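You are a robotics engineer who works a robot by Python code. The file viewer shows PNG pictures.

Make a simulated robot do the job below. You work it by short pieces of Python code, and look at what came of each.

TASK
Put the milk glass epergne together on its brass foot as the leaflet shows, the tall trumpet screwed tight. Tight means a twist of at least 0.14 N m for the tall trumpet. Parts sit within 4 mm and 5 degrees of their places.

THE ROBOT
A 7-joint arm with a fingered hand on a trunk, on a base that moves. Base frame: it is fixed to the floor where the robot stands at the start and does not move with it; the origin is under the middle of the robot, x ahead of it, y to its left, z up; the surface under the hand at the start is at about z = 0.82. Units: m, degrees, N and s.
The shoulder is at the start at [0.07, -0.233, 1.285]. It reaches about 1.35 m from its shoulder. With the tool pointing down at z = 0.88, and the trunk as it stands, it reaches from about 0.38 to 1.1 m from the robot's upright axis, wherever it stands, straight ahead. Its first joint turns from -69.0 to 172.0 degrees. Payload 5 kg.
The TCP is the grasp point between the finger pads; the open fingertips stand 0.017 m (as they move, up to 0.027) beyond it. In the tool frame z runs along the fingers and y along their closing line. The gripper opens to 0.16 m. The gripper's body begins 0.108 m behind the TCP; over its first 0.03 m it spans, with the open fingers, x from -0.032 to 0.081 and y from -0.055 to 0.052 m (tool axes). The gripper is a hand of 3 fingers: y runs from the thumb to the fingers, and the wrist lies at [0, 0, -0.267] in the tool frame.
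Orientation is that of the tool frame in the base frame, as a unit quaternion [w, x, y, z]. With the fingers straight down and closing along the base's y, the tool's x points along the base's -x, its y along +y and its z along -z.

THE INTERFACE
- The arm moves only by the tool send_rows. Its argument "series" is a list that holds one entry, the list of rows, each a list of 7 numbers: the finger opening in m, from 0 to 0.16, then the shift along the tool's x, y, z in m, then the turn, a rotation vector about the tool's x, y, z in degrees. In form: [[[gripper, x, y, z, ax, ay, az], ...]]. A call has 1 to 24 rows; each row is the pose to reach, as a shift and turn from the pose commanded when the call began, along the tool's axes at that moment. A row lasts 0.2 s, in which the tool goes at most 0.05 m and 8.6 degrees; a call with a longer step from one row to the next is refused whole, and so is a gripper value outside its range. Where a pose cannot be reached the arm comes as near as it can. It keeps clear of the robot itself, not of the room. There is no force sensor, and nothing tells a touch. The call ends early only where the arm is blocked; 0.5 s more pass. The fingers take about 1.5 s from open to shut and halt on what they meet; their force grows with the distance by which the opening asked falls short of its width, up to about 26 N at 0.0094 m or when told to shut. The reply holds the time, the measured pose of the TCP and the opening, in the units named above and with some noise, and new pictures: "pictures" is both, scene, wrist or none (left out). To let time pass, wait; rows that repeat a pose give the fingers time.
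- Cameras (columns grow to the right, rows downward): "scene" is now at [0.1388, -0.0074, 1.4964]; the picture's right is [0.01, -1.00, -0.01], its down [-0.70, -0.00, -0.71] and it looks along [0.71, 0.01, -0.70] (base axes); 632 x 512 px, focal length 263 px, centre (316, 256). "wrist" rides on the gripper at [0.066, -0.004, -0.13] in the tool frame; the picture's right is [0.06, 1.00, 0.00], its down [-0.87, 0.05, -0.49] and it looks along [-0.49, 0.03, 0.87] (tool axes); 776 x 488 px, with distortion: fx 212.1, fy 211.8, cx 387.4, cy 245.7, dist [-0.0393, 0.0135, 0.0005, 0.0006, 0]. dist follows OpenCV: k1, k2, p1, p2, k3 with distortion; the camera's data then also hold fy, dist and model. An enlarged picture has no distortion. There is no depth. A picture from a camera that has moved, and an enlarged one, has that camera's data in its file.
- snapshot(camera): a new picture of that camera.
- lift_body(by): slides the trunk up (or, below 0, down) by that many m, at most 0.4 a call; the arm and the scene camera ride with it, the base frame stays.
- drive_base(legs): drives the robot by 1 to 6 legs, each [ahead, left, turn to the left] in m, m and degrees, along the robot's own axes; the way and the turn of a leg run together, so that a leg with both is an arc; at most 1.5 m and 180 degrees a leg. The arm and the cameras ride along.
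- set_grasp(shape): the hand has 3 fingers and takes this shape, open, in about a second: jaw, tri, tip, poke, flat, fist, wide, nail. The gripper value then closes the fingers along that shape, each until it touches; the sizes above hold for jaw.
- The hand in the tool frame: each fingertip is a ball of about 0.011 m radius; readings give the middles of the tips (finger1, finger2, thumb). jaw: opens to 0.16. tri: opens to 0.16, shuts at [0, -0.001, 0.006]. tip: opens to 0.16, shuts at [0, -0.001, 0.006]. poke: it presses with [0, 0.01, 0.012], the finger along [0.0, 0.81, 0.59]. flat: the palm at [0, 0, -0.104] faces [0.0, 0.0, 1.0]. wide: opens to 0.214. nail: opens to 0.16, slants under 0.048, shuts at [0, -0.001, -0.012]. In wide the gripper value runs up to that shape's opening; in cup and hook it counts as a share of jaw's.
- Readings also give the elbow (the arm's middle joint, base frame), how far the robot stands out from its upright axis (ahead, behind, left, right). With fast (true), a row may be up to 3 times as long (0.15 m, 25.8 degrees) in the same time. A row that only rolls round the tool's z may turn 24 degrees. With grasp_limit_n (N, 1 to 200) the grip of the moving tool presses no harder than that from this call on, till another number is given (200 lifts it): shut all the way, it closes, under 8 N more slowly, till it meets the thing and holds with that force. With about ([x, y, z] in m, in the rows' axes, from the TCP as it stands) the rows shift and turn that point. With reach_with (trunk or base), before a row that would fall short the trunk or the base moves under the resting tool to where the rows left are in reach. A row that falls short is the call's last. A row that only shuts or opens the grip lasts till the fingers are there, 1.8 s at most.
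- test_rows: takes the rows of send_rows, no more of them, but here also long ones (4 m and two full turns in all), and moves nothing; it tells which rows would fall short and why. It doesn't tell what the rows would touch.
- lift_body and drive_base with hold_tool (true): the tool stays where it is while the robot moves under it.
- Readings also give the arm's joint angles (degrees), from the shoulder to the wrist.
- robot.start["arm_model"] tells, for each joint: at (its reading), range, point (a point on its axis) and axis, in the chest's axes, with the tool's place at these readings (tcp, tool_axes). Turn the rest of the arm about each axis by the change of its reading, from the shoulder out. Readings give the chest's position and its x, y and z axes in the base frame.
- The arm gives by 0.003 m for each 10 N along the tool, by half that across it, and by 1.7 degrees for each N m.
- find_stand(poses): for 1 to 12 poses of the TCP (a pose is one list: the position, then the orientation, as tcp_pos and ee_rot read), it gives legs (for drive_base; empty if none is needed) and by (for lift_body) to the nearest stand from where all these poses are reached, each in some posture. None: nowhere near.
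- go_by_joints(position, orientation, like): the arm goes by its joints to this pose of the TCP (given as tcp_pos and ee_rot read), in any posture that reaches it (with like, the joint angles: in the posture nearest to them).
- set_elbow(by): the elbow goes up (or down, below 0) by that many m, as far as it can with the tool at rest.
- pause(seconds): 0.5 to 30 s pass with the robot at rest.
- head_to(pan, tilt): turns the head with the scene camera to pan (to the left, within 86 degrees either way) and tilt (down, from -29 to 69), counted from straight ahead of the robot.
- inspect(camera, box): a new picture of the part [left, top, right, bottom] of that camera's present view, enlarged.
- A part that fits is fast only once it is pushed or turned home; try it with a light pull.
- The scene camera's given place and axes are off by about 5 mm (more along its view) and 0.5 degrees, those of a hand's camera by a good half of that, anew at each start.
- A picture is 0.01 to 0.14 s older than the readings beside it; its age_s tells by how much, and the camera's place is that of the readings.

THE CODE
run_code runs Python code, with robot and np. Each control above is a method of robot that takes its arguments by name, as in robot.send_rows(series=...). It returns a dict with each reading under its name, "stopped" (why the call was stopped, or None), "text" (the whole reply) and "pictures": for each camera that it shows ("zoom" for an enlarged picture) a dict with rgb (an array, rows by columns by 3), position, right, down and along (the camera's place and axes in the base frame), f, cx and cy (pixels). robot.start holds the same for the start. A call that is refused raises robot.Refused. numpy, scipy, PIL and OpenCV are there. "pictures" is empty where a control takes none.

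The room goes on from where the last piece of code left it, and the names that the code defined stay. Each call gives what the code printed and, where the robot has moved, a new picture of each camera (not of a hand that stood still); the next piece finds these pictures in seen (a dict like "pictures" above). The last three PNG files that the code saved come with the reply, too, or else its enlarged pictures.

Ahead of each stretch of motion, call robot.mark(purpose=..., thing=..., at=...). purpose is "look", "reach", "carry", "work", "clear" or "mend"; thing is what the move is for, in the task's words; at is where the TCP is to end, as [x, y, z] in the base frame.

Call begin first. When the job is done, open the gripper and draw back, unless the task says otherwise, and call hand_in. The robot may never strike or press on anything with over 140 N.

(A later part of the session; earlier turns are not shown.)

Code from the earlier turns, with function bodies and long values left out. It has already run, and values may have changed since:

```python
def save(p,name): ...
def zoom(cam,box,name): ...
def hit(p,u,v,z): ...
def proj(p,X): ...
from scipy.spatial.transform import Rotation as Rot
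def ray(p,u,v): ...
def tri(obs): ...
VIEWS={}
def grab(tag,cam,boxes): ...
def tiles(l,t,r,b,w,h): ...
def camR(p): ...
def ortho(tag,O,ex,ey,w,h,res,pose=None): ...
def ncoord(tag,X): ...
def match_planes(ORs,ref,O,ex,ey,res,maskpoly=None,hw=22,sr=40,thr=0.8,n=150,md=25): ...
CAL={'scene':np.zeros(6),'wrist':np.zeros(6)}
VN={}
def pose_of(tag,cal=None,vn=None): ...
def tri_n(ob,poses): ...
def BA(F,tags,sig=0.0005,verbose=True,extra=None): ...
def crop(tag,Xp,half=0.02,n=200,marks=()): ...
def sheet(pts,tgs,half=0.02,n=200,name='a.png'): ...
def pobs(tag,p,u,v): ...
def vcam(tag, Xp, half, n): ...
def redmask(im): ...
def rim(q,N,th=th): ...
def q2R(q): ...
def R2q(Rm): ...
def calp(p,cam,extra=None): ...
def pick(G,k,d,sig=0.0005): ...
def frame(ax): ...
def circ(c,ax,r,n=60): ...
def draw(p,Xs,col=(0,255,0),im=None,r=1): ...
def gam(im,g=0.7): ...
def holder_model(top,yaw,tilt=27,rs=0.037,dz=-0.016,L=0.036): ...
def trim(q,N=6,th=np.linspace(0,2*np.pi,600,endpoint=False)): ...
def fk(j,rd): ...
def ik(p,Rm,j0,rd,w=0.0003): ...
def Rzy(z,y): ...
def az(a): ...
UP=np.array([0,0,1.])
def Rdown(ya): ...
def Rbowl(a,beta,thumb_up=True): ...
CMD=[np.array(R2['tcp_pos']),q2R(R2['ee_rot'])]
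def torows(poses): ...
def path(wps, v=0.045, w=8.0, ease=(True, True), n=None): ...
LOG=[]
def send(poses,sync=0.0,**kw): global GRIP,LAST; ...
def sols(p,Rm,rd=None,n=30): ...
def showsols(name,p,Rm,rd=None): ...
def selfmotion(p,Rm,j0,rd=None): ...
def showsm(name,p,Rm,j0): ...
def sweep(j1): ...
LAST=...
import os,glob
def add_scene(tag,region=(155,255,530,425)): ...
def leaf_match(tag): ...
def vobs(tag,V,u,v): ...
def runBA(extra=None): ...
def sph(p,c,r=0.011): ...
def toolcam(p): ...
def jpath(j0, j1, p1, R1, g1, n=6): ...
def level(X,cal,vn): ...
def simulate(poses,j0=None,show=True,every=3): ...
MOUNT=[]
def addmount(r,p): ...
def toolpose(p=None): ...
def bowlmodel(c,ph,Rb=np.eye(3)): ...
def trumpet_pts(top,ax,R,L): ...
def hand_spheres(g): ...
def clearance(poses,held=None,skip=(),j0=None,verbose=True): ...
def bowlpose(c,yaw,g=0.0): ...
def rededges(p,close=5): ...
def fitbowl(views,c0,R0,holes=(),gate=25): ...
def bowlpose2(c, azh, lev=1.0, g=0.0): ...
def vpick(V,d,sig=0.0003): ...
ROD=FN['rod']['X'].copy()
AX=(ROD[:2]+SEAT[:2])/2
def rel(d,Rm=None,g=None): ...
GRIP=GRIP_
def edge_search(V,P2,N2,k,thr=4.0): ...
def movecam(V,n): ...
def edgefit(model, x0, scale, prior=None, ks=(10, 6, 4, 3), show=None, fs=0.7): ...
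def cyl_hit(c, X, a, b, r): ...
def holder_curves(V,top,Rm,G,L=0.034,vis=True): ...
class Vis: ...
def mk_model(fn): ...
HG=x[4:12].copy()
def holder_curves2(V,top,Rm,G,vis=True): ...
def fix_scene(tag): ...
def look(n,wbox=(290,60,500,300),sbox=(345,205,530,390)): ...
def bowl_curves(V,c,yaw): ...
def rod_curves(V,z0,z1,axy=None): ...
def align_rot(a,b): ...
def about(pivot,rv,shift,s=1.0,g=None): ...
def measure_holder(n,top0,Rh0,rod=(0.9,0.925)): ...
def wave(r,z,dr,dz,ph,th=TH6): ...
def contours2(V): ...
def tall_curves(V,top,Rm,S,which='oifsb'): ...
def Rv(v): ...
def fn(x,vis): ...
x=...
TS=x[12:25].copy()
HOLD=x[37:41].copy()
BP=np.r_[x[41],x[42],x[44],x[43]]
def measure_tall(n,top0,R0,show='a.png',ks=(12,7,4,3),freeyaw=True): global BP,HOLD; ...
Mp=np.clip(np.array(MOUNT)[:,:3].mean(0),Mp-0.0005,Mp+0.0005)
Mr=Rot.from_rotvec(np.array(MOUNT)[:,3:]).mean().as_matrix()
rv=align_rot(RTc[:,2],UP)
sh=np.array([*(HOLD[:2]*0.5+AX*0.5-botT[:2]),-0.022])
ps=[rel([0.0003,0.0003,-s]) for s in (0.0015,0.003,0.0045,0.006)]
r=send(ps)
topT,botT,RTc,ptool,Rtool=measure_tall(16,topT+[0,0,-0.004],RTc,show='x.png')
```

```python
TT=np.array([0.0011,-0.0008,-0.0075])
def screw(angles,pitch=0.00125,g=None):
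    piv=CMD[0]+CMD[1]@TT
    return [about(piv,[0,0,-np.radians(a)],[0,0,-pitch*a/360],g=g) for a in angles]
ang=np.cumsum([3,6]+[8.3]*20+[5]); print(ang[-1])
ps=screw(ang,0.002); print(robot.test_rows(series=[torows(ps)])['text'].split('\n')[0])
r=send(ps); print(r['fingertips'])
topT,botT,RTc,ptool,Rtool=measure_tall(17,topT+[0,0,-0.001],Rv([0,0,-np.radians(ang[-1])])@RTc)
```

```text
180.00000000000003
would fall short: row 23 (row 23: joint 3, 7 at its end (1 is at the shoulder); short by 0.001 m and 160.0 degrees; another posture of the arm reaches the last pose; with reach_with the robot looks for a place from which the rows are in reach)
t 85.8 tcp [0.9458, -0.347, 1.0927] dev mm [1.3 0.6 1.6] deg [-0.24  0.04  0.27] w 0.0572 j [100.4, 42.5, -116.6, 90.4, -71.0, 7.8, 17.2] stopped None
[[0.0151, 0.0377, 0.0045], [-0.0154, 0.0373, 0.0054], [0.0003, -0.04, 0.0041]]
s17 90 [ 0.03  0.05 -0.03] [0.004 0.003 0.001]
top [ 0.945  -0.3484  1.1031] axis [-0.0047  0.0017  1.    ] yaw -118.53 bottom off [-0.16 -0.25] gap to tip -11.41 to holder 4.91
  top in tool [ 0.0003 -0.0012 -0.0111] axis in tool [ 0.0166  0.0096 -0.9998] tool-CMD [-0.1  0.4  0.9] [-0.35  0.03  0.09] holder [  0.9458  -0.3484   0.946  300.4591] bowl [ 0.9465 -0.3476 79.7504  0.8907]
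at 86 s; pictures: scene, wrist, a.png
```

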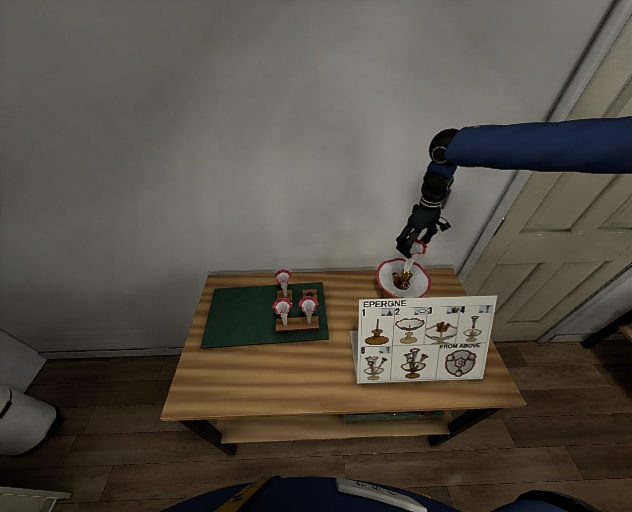

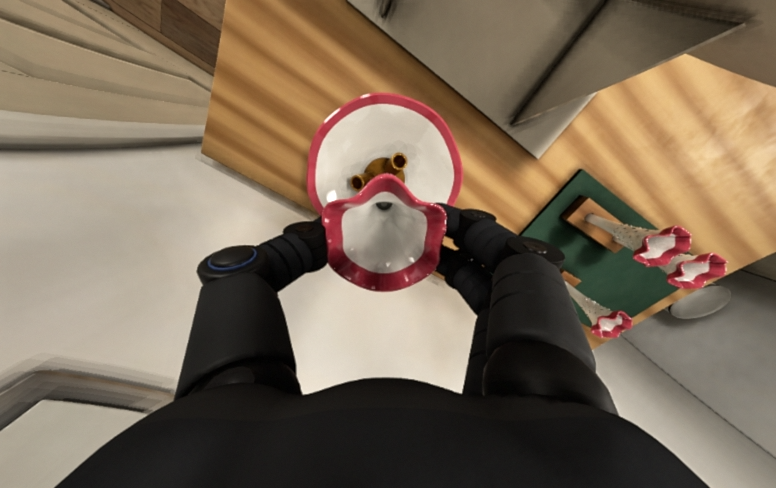

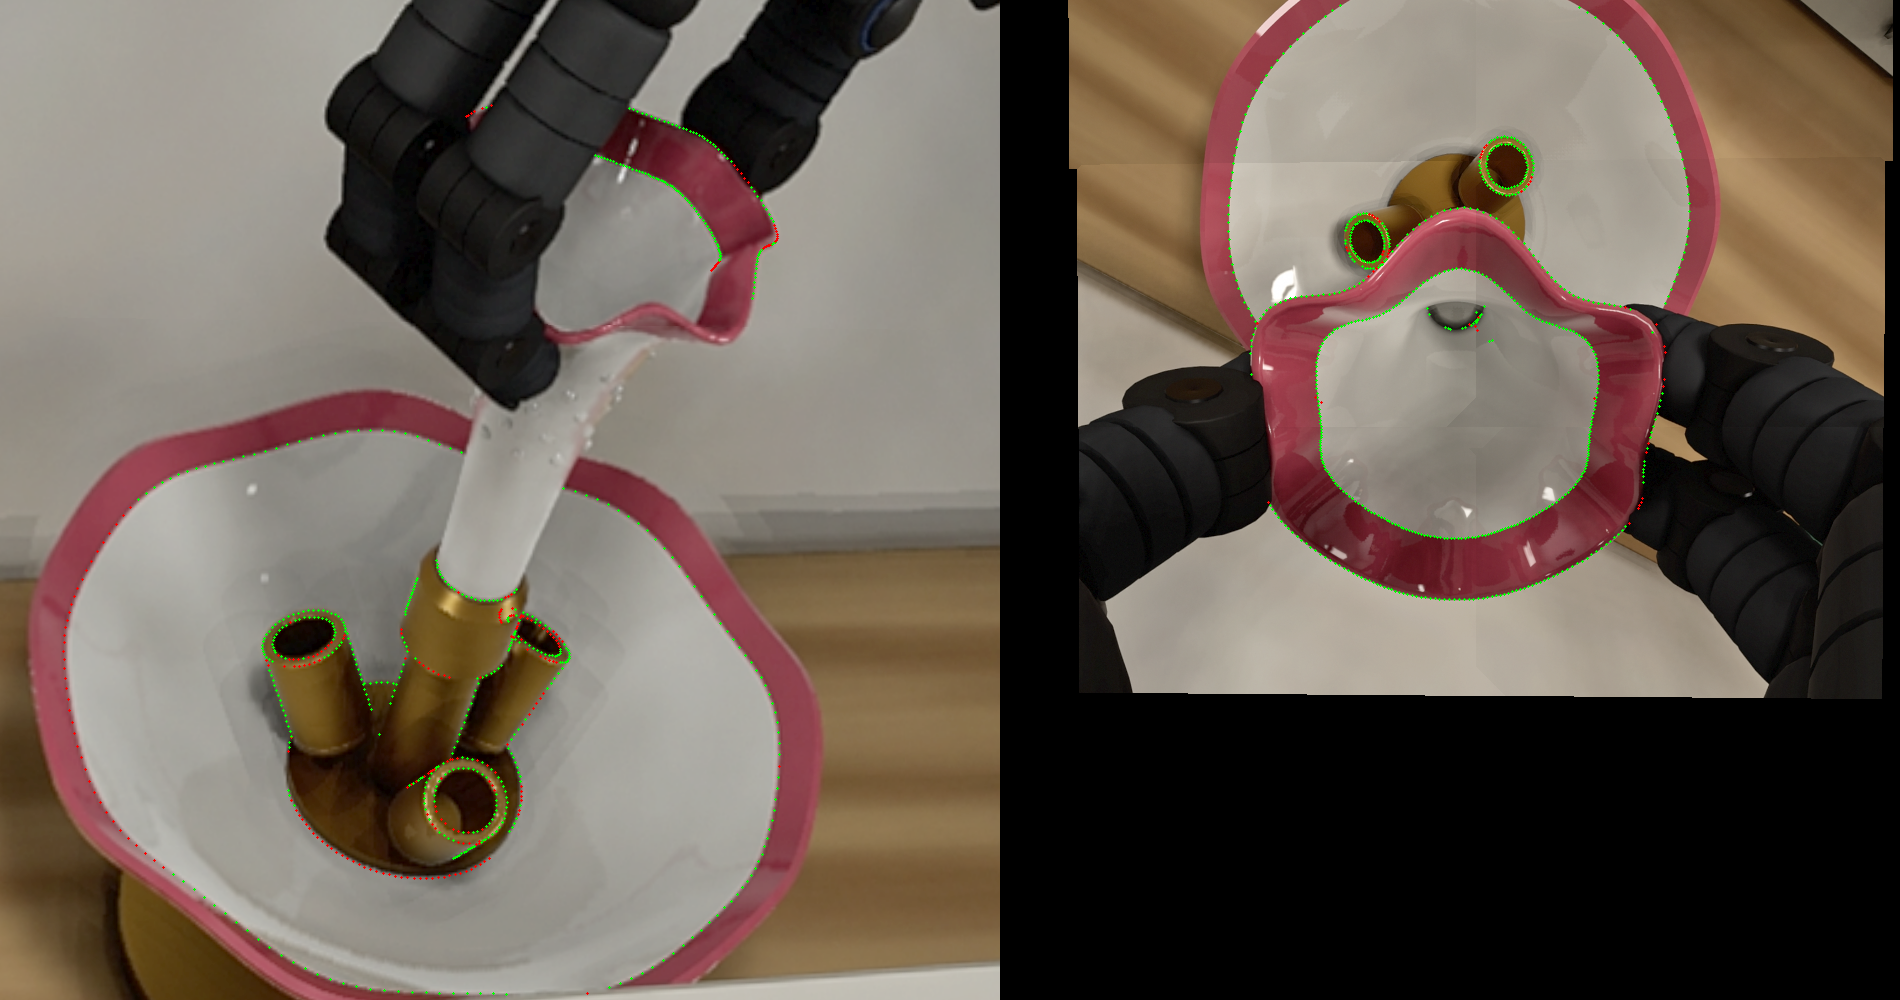

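```python
AX2=np.array([0.9459,-0.3481])
def ferrule_z(tag,z0=1.103):
    V=vcam(tag,[*AX2,0.945],0.06,720); edge_search(V,np.zeros((2,2)),np.ones((2,2)),3); V['dark']=60
    def fn(x,vis):
        Rh_=Rot.from_euler('z',x[3],degrees=True).as_matrix(); a=AX2+x[1]*np.array([0.44,0.9])
        c=tall_curves(V,np.array([*(a+x[4]*np.array([0.44,0.9])),x[0]]),np.eye(3),TS,'sb')
        return [c[0],c[2],c[3]]+holder_curves2(V,np.array([*a,x[2]]),Rh_,HG,vis)[1:]
    sc=[.001,.001,.001,1,.001]; m=mk_model(fn); m.scale=sc
    x,sd=edgefit(m,[z0,0,0.946,HOLD[3],0],sc,ks=(10,6,4),fs=1.0)
    print(tag,'top z',round(x[0],5),'gap mm',round((x[0]-TS[12]-x[2])*1000,2),'holder z',round(x[2],5),'yaw',round(x[3],2),'lateral',(x[[1,4]]*1000).round(2)); return x
for t,z in (('s15',1.107),('s16',1.103),('s17',1.103)): ferrule_z(t,z)
```

```text
s15 top z 1.10751 gap mm 9.15 holder z 0.9461 yaw 300.66 lateral [ 0.12 -0.76]
s16 top z 1.10392 gap mm 5.51 holder z 0.94615 yaw 300.67 lateral [ 0.14 -0.26]
s17 top z 1.10304 gap mm 4.7 holder z 0.94608 yaw 300.51 lateral [-0.28 -0.43]
at 86 s; pictures: none, as the robot has not moved
```

```python
TT=np.array([0.0006,-0.001,-0.011])
ang=np.cumsum([4]+[8.4]*16+[4]); ps=screw(ang,0.002); t=robot.test_rows(series=[torows(ps)])['text'].split('\n')[0]; print(ang[-1],t)
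if t.startswith('every'):
    r=send(ps); print(r['fingertips'])
    topT,botT,RTc,ptool,Rtool=measure_tall(18,topT+[0,0,-0.001],Rv([0,0,-np.radians(ang[-1])])@RTc); ferrule_z('s18',topT[2])
```

```text
142.40000000000003 every row is in reach
t 89.7 tcp [0.9468, -0.3483, 1.0918] dev mm [1.3 1.4 1.5] deg [-0.16  0.18  0.38] w 0.0571 j [96.7, 44.2, -110.8, 90.7, -73.4, 4.0, 158.4] stopped None
[[0.0151, 0.0377, 0.0045], [-0.0151, 0.0375, 0.0052], [0.0003, -0.04, 0.0041]]
s18 90 [ 0.08  0.11 -0.03] [0.005 0.005 0.001]
top [ 0.9463 -0.3483  1.1022] axis [-0.0007  0.0018  1.    ] yaw 99.21 bottom off [ 0.04 -0.27] gap to tip -12.36 to holder 4.24
  top in tool [ 0.0003 -0.0006 -0.0111] axis in tool [ 0.005   0.0063 -1.    ] tool-CMD [1.3 0.9 0.8] [-0.26  0.3   0.32] holder [  0.9463  -0.3483   0.9457 300.4153] bowl [ 0.9464 -0.3479 79.2019  0.8907]
s18 top z 1.10296 gap mm 4.56 holder z 0.94614 yaw 300.49 lateral [-0.02 -0.11]
at 90 s; pictures: scene, wrist, a.png
```

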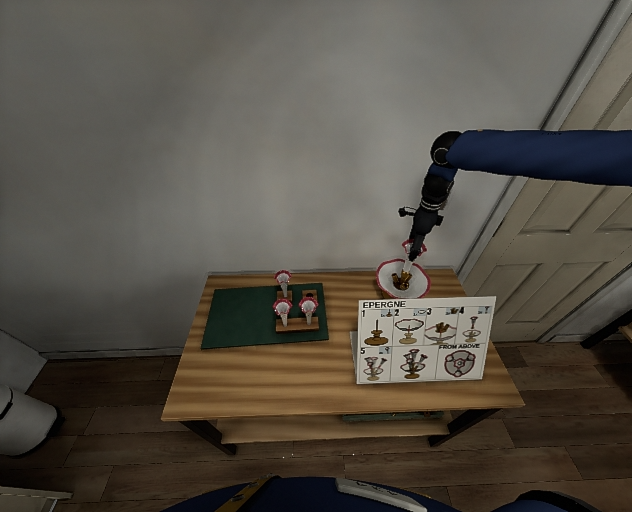

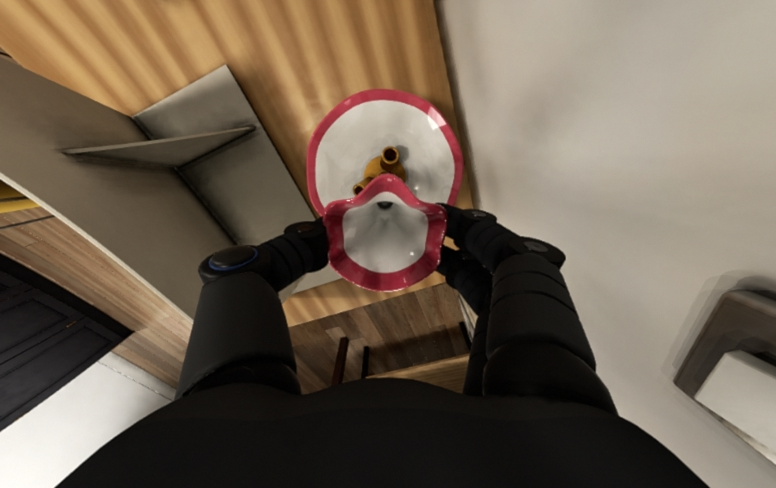

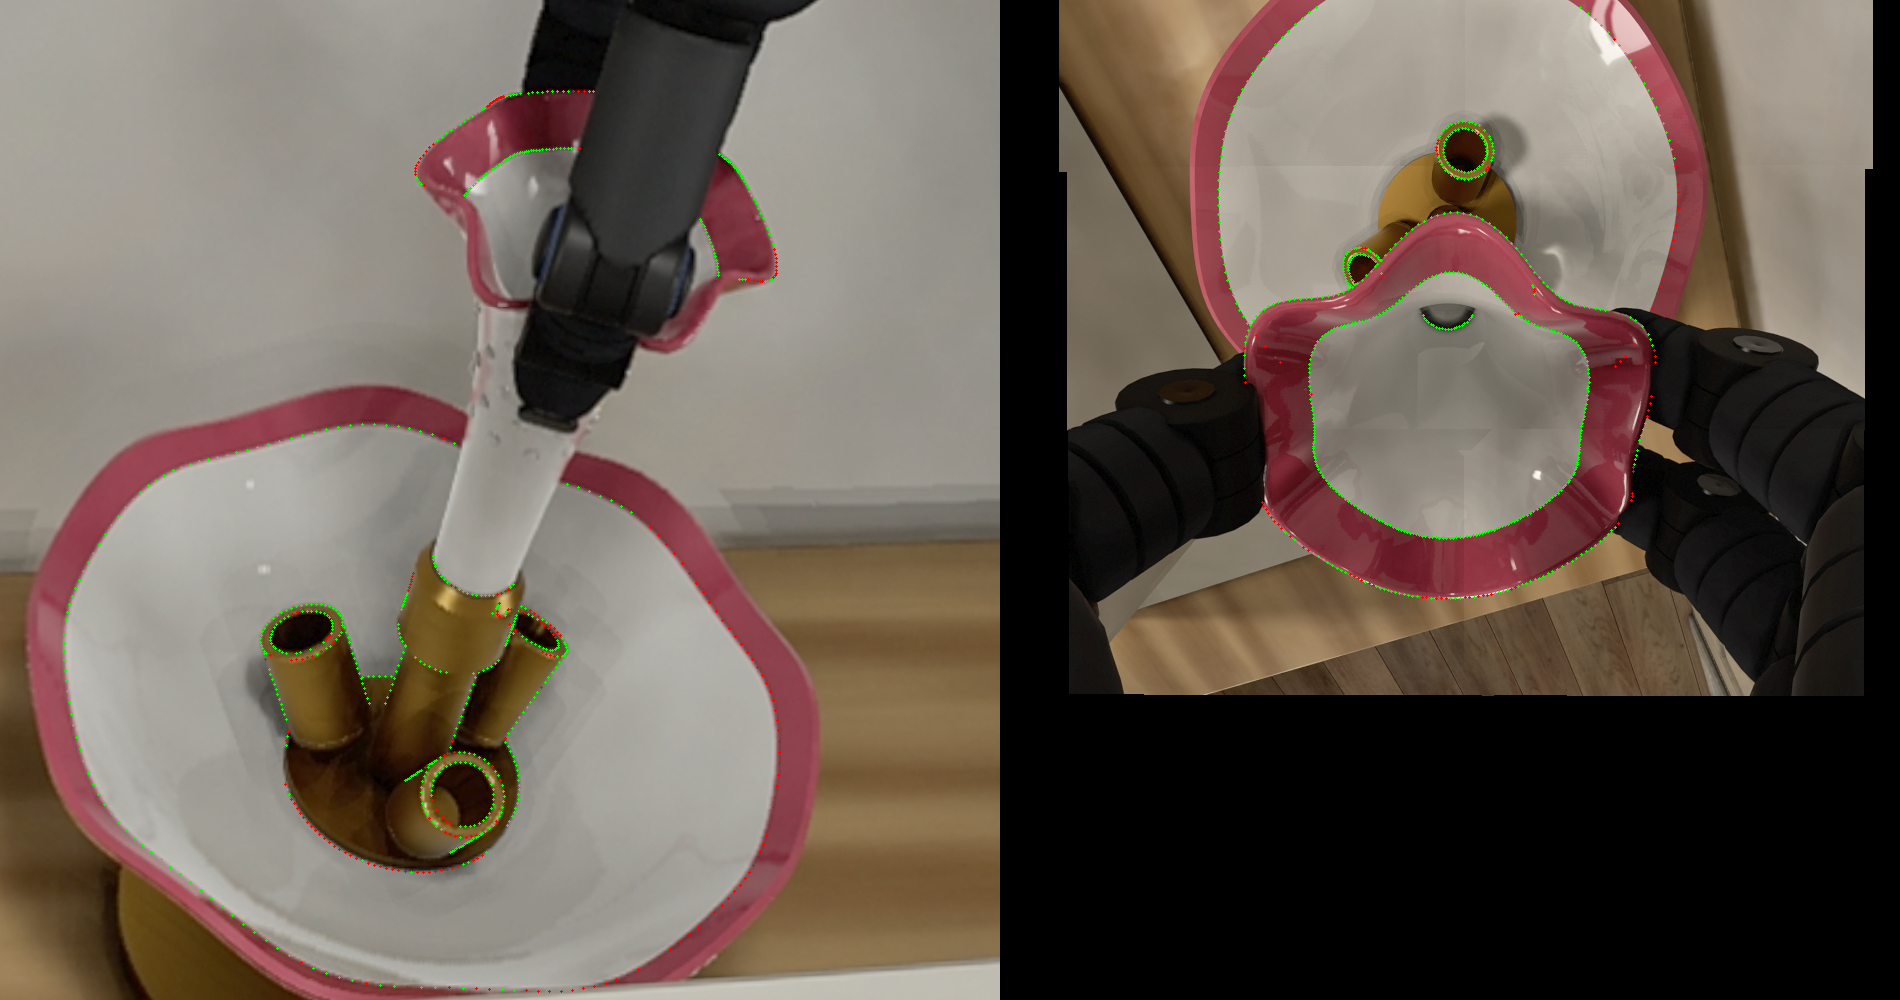

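```python
def roll(angles,grips,**kw):
    global LAST,GRIP
    rows=[[float(g),0,0,0,0,0,float(a)] for a,g in zip(angles,grips)]
    r=robot.send_rows(series=[rows],**kw); LAST=r
    CMD[1]=CMD[1]@Rv([0,0,np.radians(angles[-1])]); GRIP=float(grips[-1]); LOG.append((CMD[0].copy(),CMD[1].copy(),r))
    print('t',r['t'],'dev',((np.array(r['tcp_pos'])-CMD[0])*1000).round(1),np.degrees(Rot.from_matrix(q2R(r['ee_rot'])@CMD[1].T).as_rotvec()).round(2),'w',r['width'],'j',r['joint angles'],r['stopped'])
    return r
A300=np.cumsum([10,18]+[22]*11+[20,10]); print(A300[-1])
def regrip(ztop,limit,back=A300):
    yaw=np.degrees(np.arctan2(CMD[1][1,1],CMD[1][0,1]))
    Rc=Rv(np.radians([0.2,-0.1,0]))@Rdown(yaw); pc_=np.array([AX2[0]-0.0011,AX2[1]-0.0007,ztop-0.008-0.0015])
    send([(CMD[0].copy(),CMD[1].copy(),0.098),(pc_,Rc,0.098)])
    n=len(back); r=roll(list(-back)+[-back[-1]],[0.098]*(n-1)+[0.086,0.0],grasp_limit_n=limit)
    return r
rows=[[0.098,0,0,0,0,0,float(-a)] for a in A300]; t=robot.test_rows(series=[rows])['text'].split('\n')[0]; print(t)
if t.startswith('every'):
    robot.mark(purpose='work',thing='tall trumpet',at=[0.946,-0.348,1.093])
    r=regrip(1.1025,8); print(r['fingertips'])
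    topT,botT,RTc,ptool,Rtool=measure_tall(19,topT,RTc); ferrule_z('s19',topT[2])
```

```text
300
every row is in reach
t 91.5 tcp [0.9469, -0.3484, 1.0945] dev mm [2.1 0.4 1.5] deg [-0.14  0.    0.39] w 0.0967 j [96.9, 44.0, -110.7, 90.5, -73.9, 4.5, 158.2] stopped None
t 96.4 dev [2.  0.2 1.4] [-0.09  0.22  0.43] w 0.0617 j [114.5, 34.2, -143.3, 93.7, -50.1, 17.5, -131.8] None
[[0.0147, 0.0416, 0.0058], [-0.0157, 0.042, 0.0057], [-0.001, -0.0429, 0.0052]]
s19 90 [ 0.01  0.04 -0.08] [0.006 0.004 0.   ]
top [ 0.9463 -0.3483  1.1022] axis [0.0006 0.0012 1.    ] yaw 99.13 bottom off [-0.22 -0.13] gap to tip -12.32 to holder 4.43
  top in tool [ 0.0002 -0.0012 -0.0066] axis in tool [-0.0007 -0.0014 -1.    ] tool-CMD [ 1.5 -0.8  2.6] [-0.19  0.18  0.41] holder [  0.9465  -0.3484   0.9455 300.3705] bowl [ 0.9464 -0.3479 79.6695  0.8907]
s19 top z 1.10293 gap mm 4.49 holder z 0.94618 yaw 300.48 lateral [ 0.   -0.12]
at 96 s; pictures: scene, wrist, a.png
```

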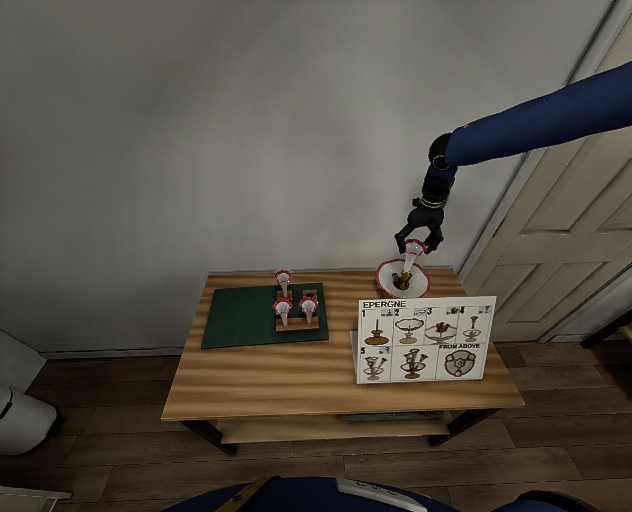

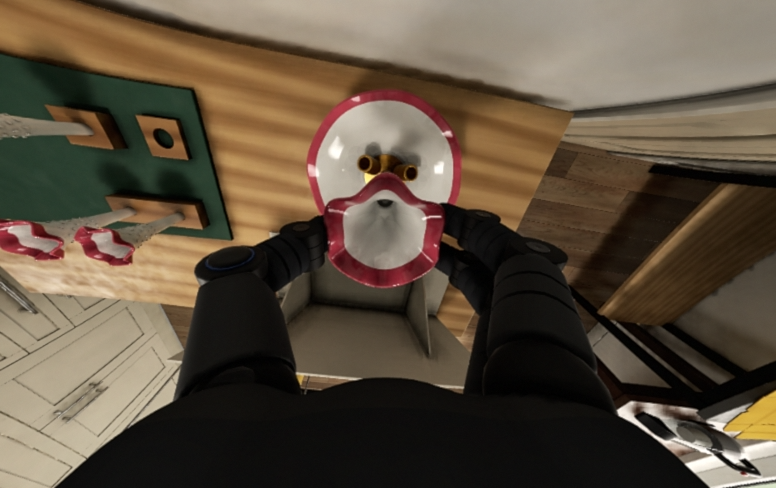

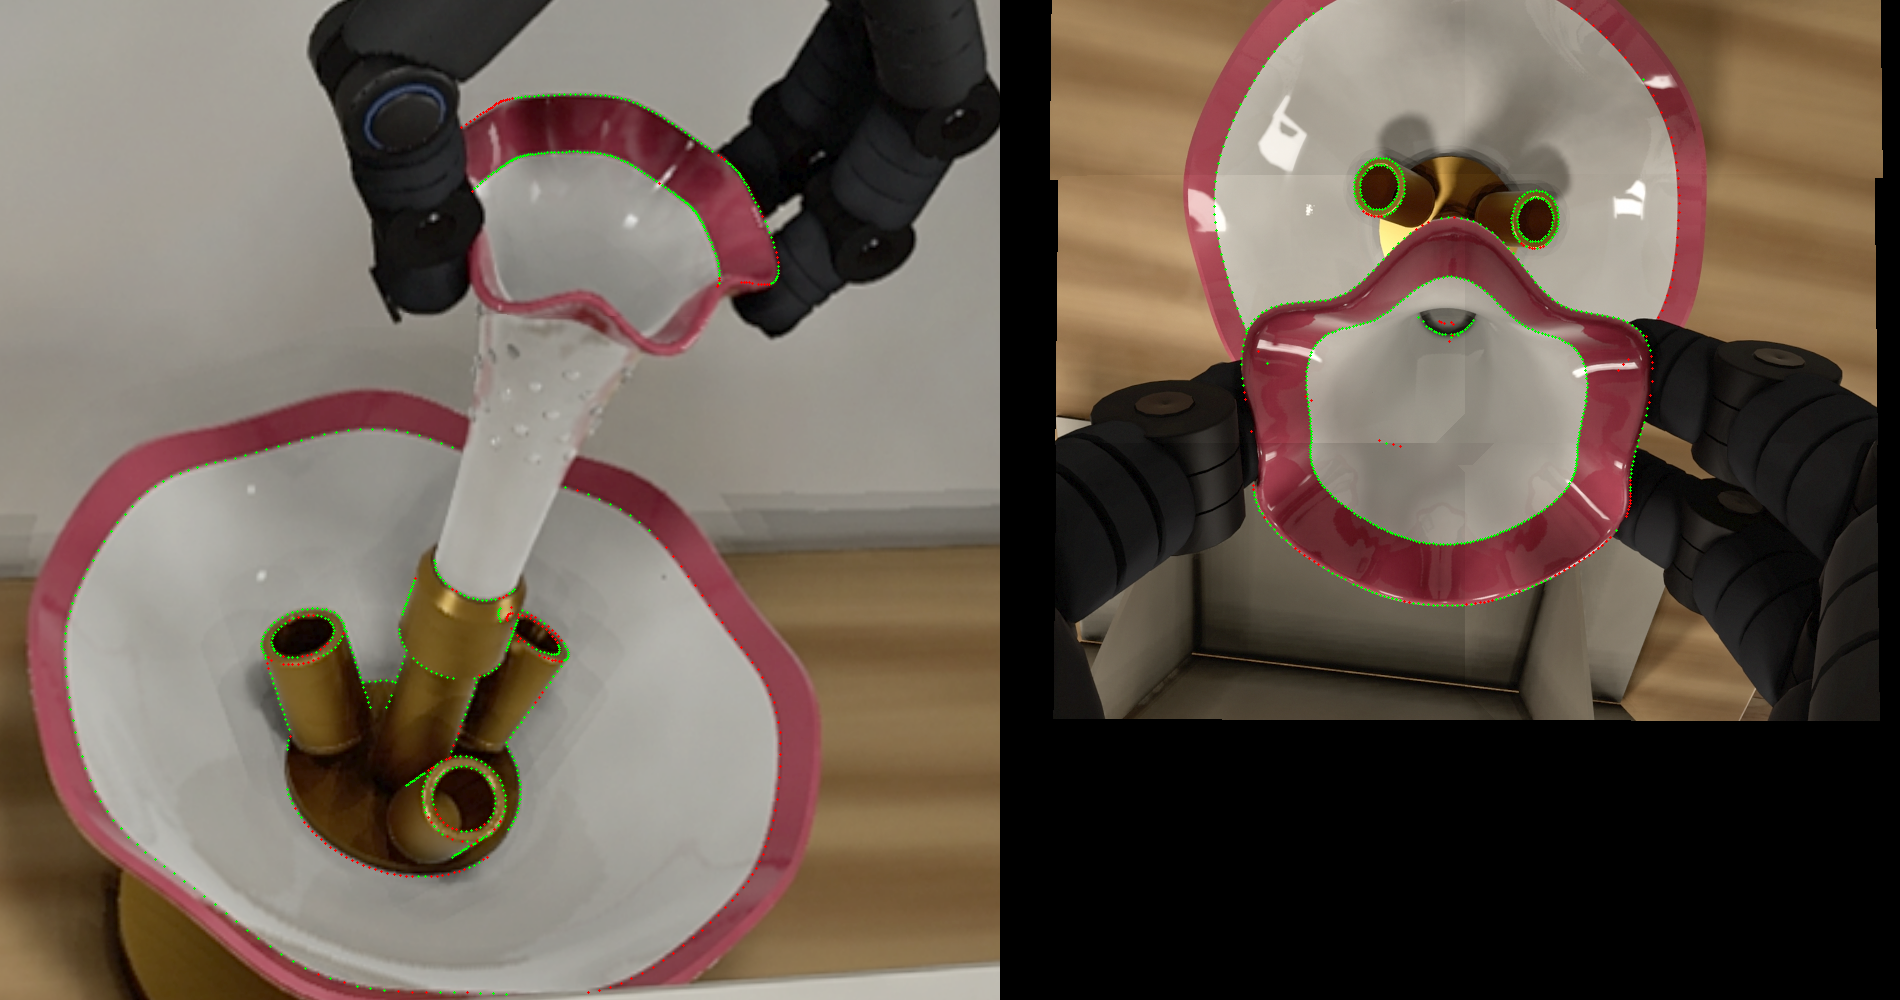

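```python
r=roll(A300,[0]*15); print(r['fingertips'])
topT,botT,RTc,ptool,Rtool=measure_tall(20,topT-UP*0.001,Rv([0,0,-np.radians(300)])@RTc); ferrule_z('s20',topT[2])
```

```text
t 100.0 dev [2.4 1.9 0. ] [-0.14  0.    0.23] w 0.0595 j [97.3, 44.0, -110.6, 90.6, -74.3, 4.7, 158.4] None
[[0.0148, 0.0396, 0.0053], [-0.0152, 0.0413, 0.0064], [-0.0008, -0.041, 0.0049]]
s20 90 [-0.13  0.22  0.01] [-0.001 -0.001 -0.002]
top [ 0.9463 -0.3483  1.1011] axis [-0.      0.0026  1.    ] yaw 159.03 bottom off [ 0.06 -0.42] gap to tip -13.39 to holder 3.14
  top in tool [-0.0001 -0.0003 -0.0073] axis in tool [ 0.0036  0.001  -1.    ] tool-CMD [1.9 0.5 0.8] [-0.18 -0.03  0.34] holder [  0.9463  -0.3482   0.9457 300.5414] bowl [ 0.9464 -0.3478 79.2173  0.8907]
s20 top z 1.1019 gap mm 3.45 holder z 0.94619 yaw 300.58 lateral [ 0.03 -0.34]
at 100 s; pictures: scene, wrist, a.png
```

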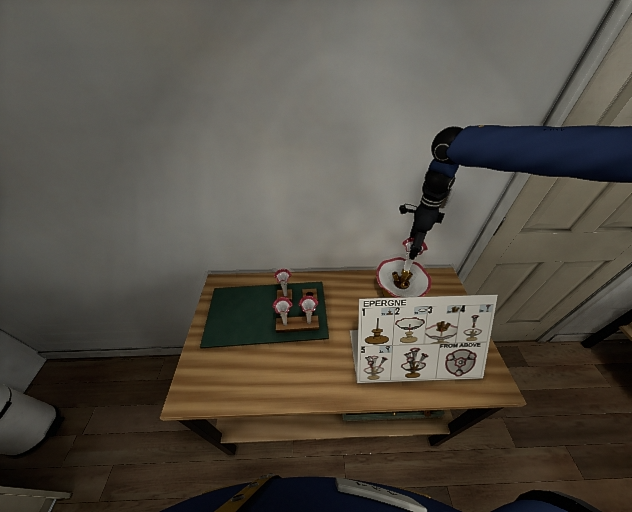

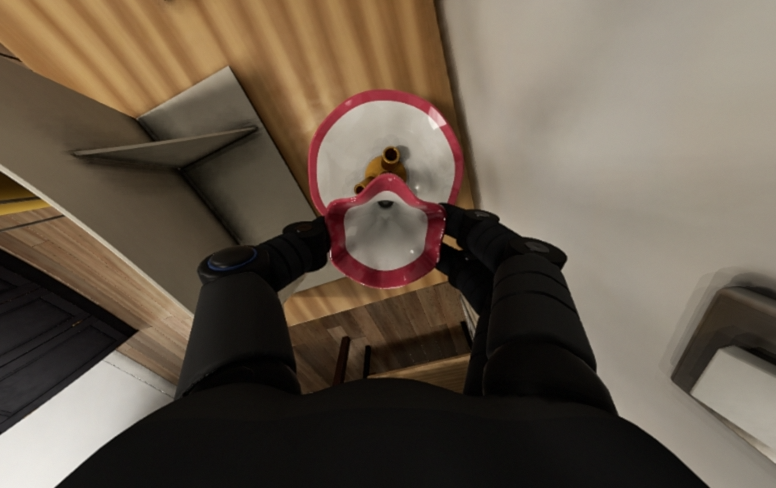

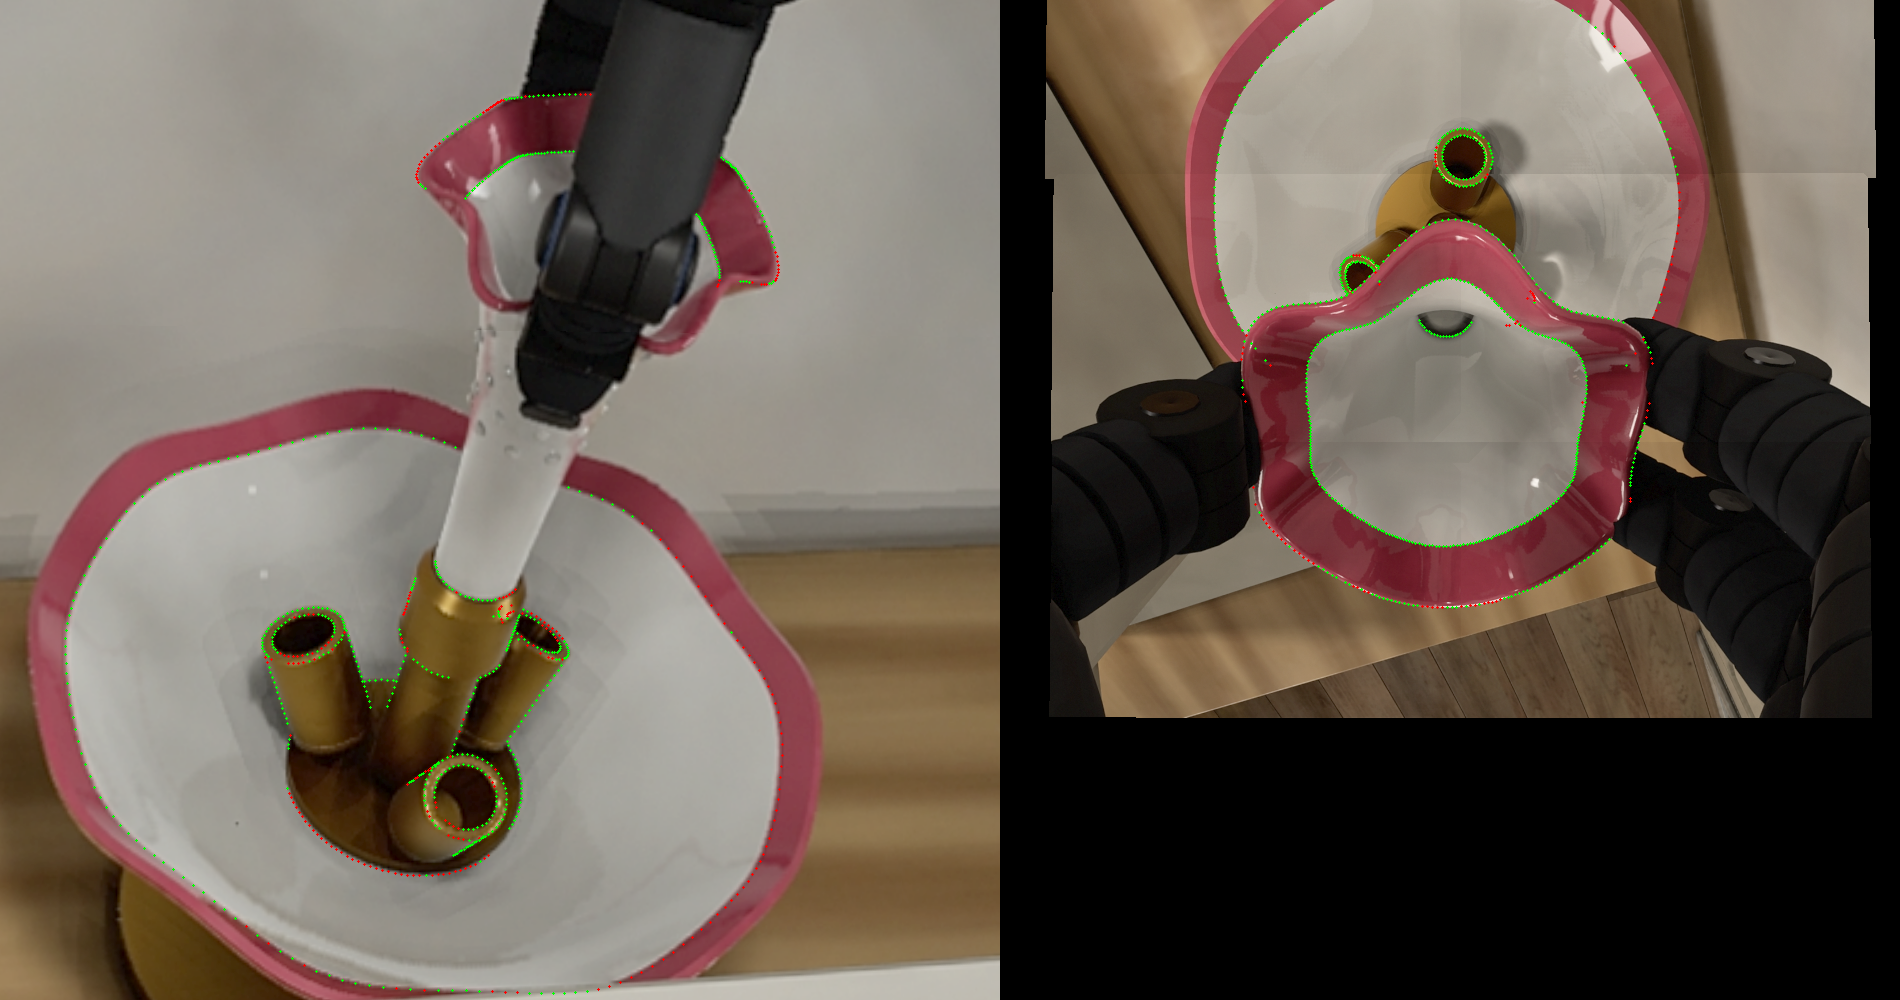

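```python
def regrip(ztop,limit,back=A300):
    pc_=np.array([CMD[0][0],CMD[0][1],ztop-0.008-0.0022])
    send([(CMD[0].copy(),CMD[1].copy(),0.098),(pc_,CMD[1].copy(),0.098)])
    n=len(back); return roll(list(-back)+[-back[-1]],[0.098]*(n-1)+[0.086,0.0],grasp_limit_n=limit)
r=regrip(1.1013,8)
if not r['stopped'] and 0.055<r['width']<0.066:
    r=roll(A300,[0]*15); print(r['fingertips'])
    topT,botT,RTc,ptool,Rtool=measure_tall(21,topT-UP*0.001,Rv([0,0,-np.radians(300)])@RTc); ferrule_z('s21',topT[2])
```

```text
t 101.9 tcp [0.9472, -0.3467, 1.0932] dev mm [2.4 2.1 2.1] deg [-0.2   0.1   0.23] w 0.0968 j [97.2, 43.9, -110.5, 90.4, -74.5, 4.8, 158.3] stopped None
t 106.9 dev [0.9 1.8 2. ] [-0.22  0.33  0.08] w 0.0591 j [114.8, 34.1, -143.4, 93.9, -50.2, 17.6, -131.4] None
t 110.6 dev [2.1 1.7 0.1] [-0.1   0.16  0.23] w 0.0578 j [96.9, 44.0, -110.3, 90.4, -74.5, 4.7, 158.2] None
[[0.0148, 0.0392, 0.0058], [-0.0144, 0.0401, 0.007], [0.0, -0.0404, 0.0047]]
s21 90 [ 0.01  0.04 -0.08] [0.006 0.001 0.   ]
top [ 0.9461 -0.3482  1.1003] axis [-0.0012  0.0029  1.    ] yaw -141.0 bottom off [-0.03 -0.32] gap to tip -14.24 to holder 2.25
  top in tool [-0.     -0.0002 -0.0089] axis in tool [ 0.0037 -0.0034 -1.    ] tool-CMD [1.5 0.6 0.3] [-0.1   0.13  0.34] holder [  0.9463  -0.3483   0.9458 300.4924] bowl [ 0.9464 -0.3479 79.1304  0.8908]
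s21 top z 1.10076 gap mm 2.28 holder z 0.94622 yaw 300.54 lateral [-0.   -0.29]
at 111 s; pictures: scene, wrist, a.png
```

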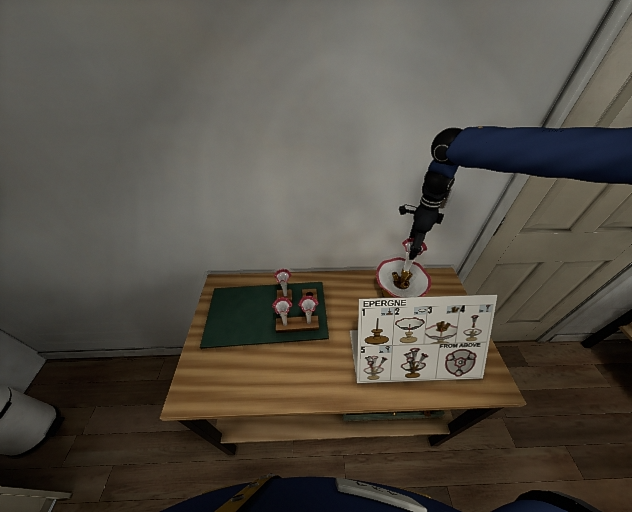

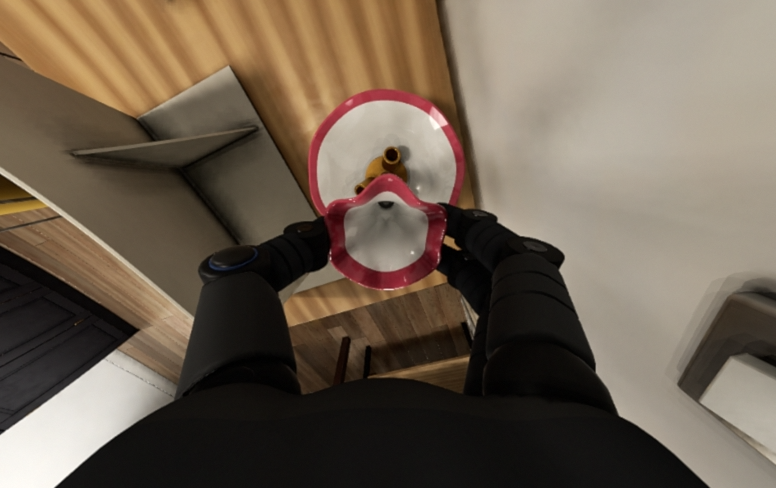

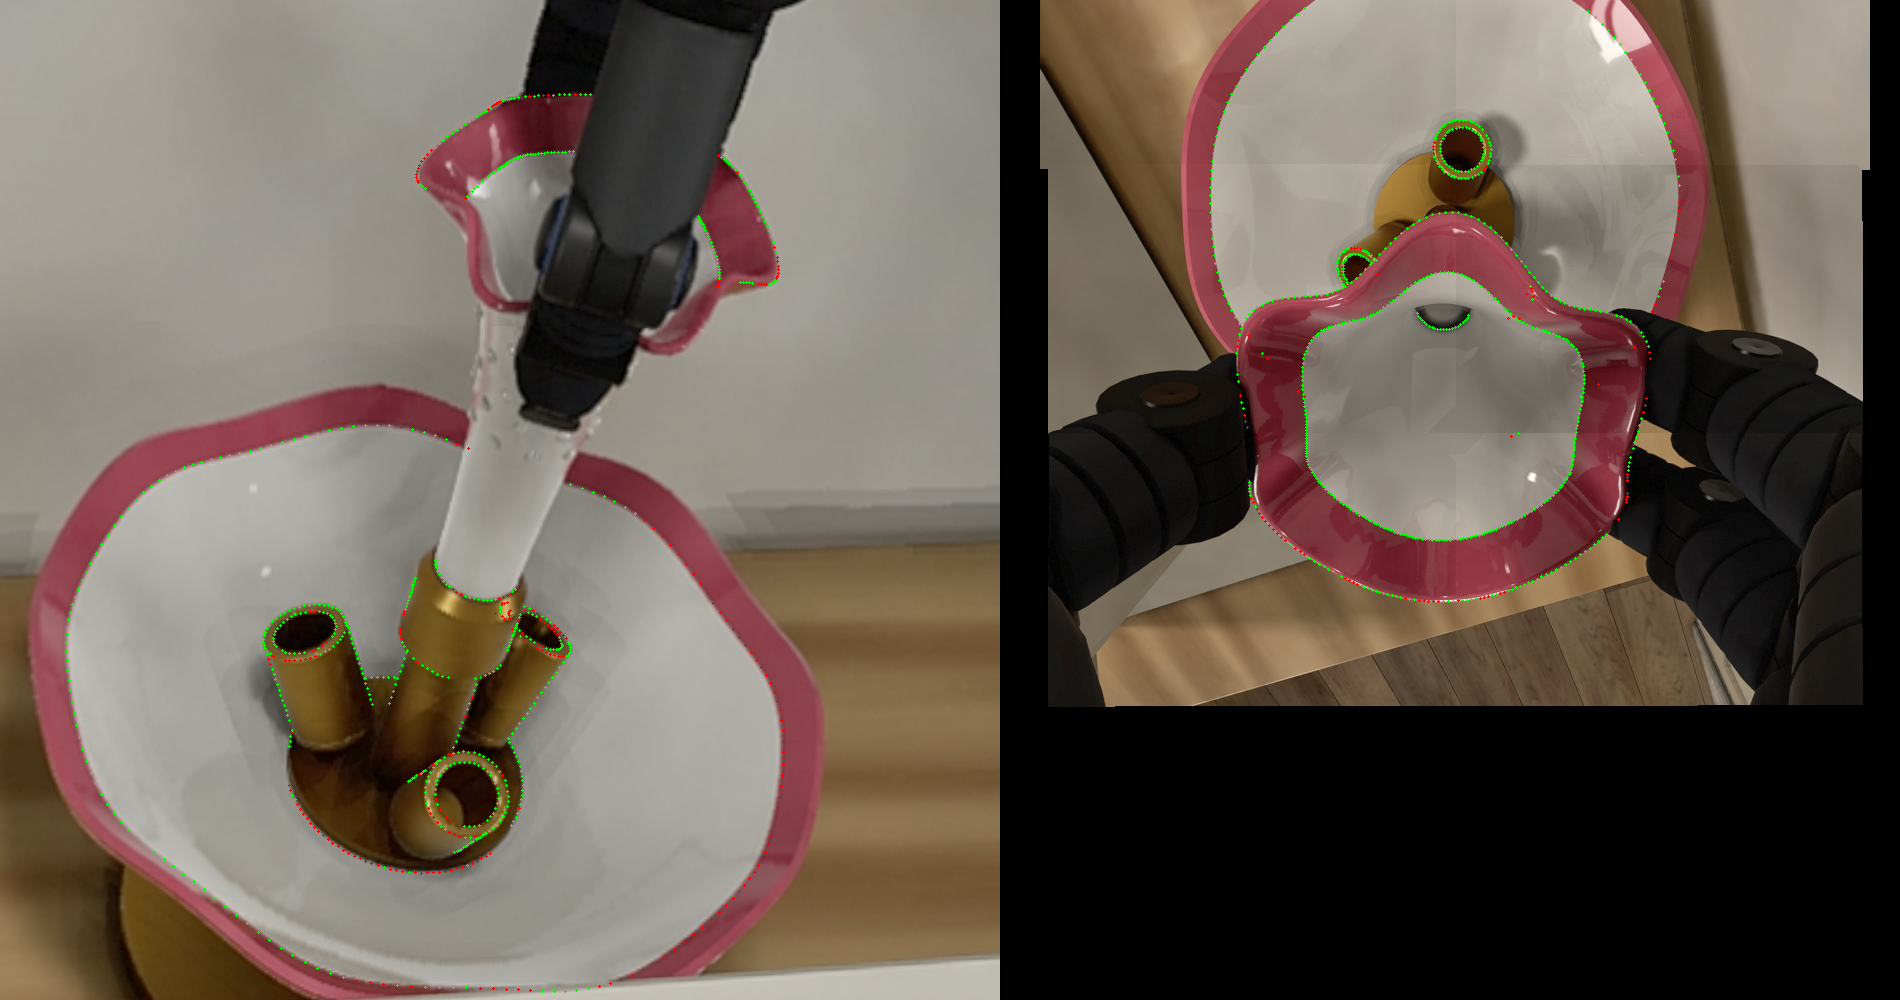

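```python
r=regrip(1.1003,5)
if not r['stopped'] and 0.055<r['width']<0.068:
    r=roll(A300,[0]*15); print(r['fingertips'])
    topT,botT,RTc,ptool,Rtool=measure_tall(22,topT-UP*0.001,Rv([0,0,-np.radians(300)])@RTc); ferrule_z('s22',topT[2])
else: print(r['text'])
```

```text
t 112.1 tcp [0.9466, -0.3461, 1.094] dev mm [1.8 2.7 3.9] deg [0.05 0.13 0.48] w 0.0996 j [96.9, 44.0, -110.2, 90.3, -74.5, 4.7, 158.0] stopped None
t 117.2 dev [1.7 0.4 1.8] [-0.09  0.11  0.31] w 0.0609 j [114.8, 34.3, -143.3, 93.8, -50.3, 17.7, -131.6] None
t 121.3 dev [1.1 0.  0.9] [-0.17  0.26  0.13] w 0.0593 j [96.7, 44.0, -109.9, 90.2, -74.9, 4.5, 158.2] None
[[0.0152, 0.0385, 0.0065], [-0.0147, 0.0397, 0.0059], [-0.0008, -0.0425, 0.004]]
s22 90 [ 0.04  0.01 -0.09] [0.008 0.006 0.001]
top [ 0.9462 -0.3483  1.0991] axis [-0.0012  0.002   1.    ] yaw -81.13 bottom off [ 0.05 -0.28] gap to tip -15.39 to holder 1.1
  top in tool [ 0.0002 -0.0008 -0.0077] axis in tool [-0.0003 -0.0041 -1.    ] tool-CMD [2.1 0.1 1.3] [-0.24  0.26  0.12] holder [  0.9463  -0.3483   0.9458 300.4617] bowl [ 0.9464 -0.3479 79.173   0.8908]
s22 top z 1.09985 gap mm 1.34 holder z 0.94625 yaw 300.52 lateral [-0.02 -0.11]
at 121 s; pictures: scene, wrist, a.png
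```

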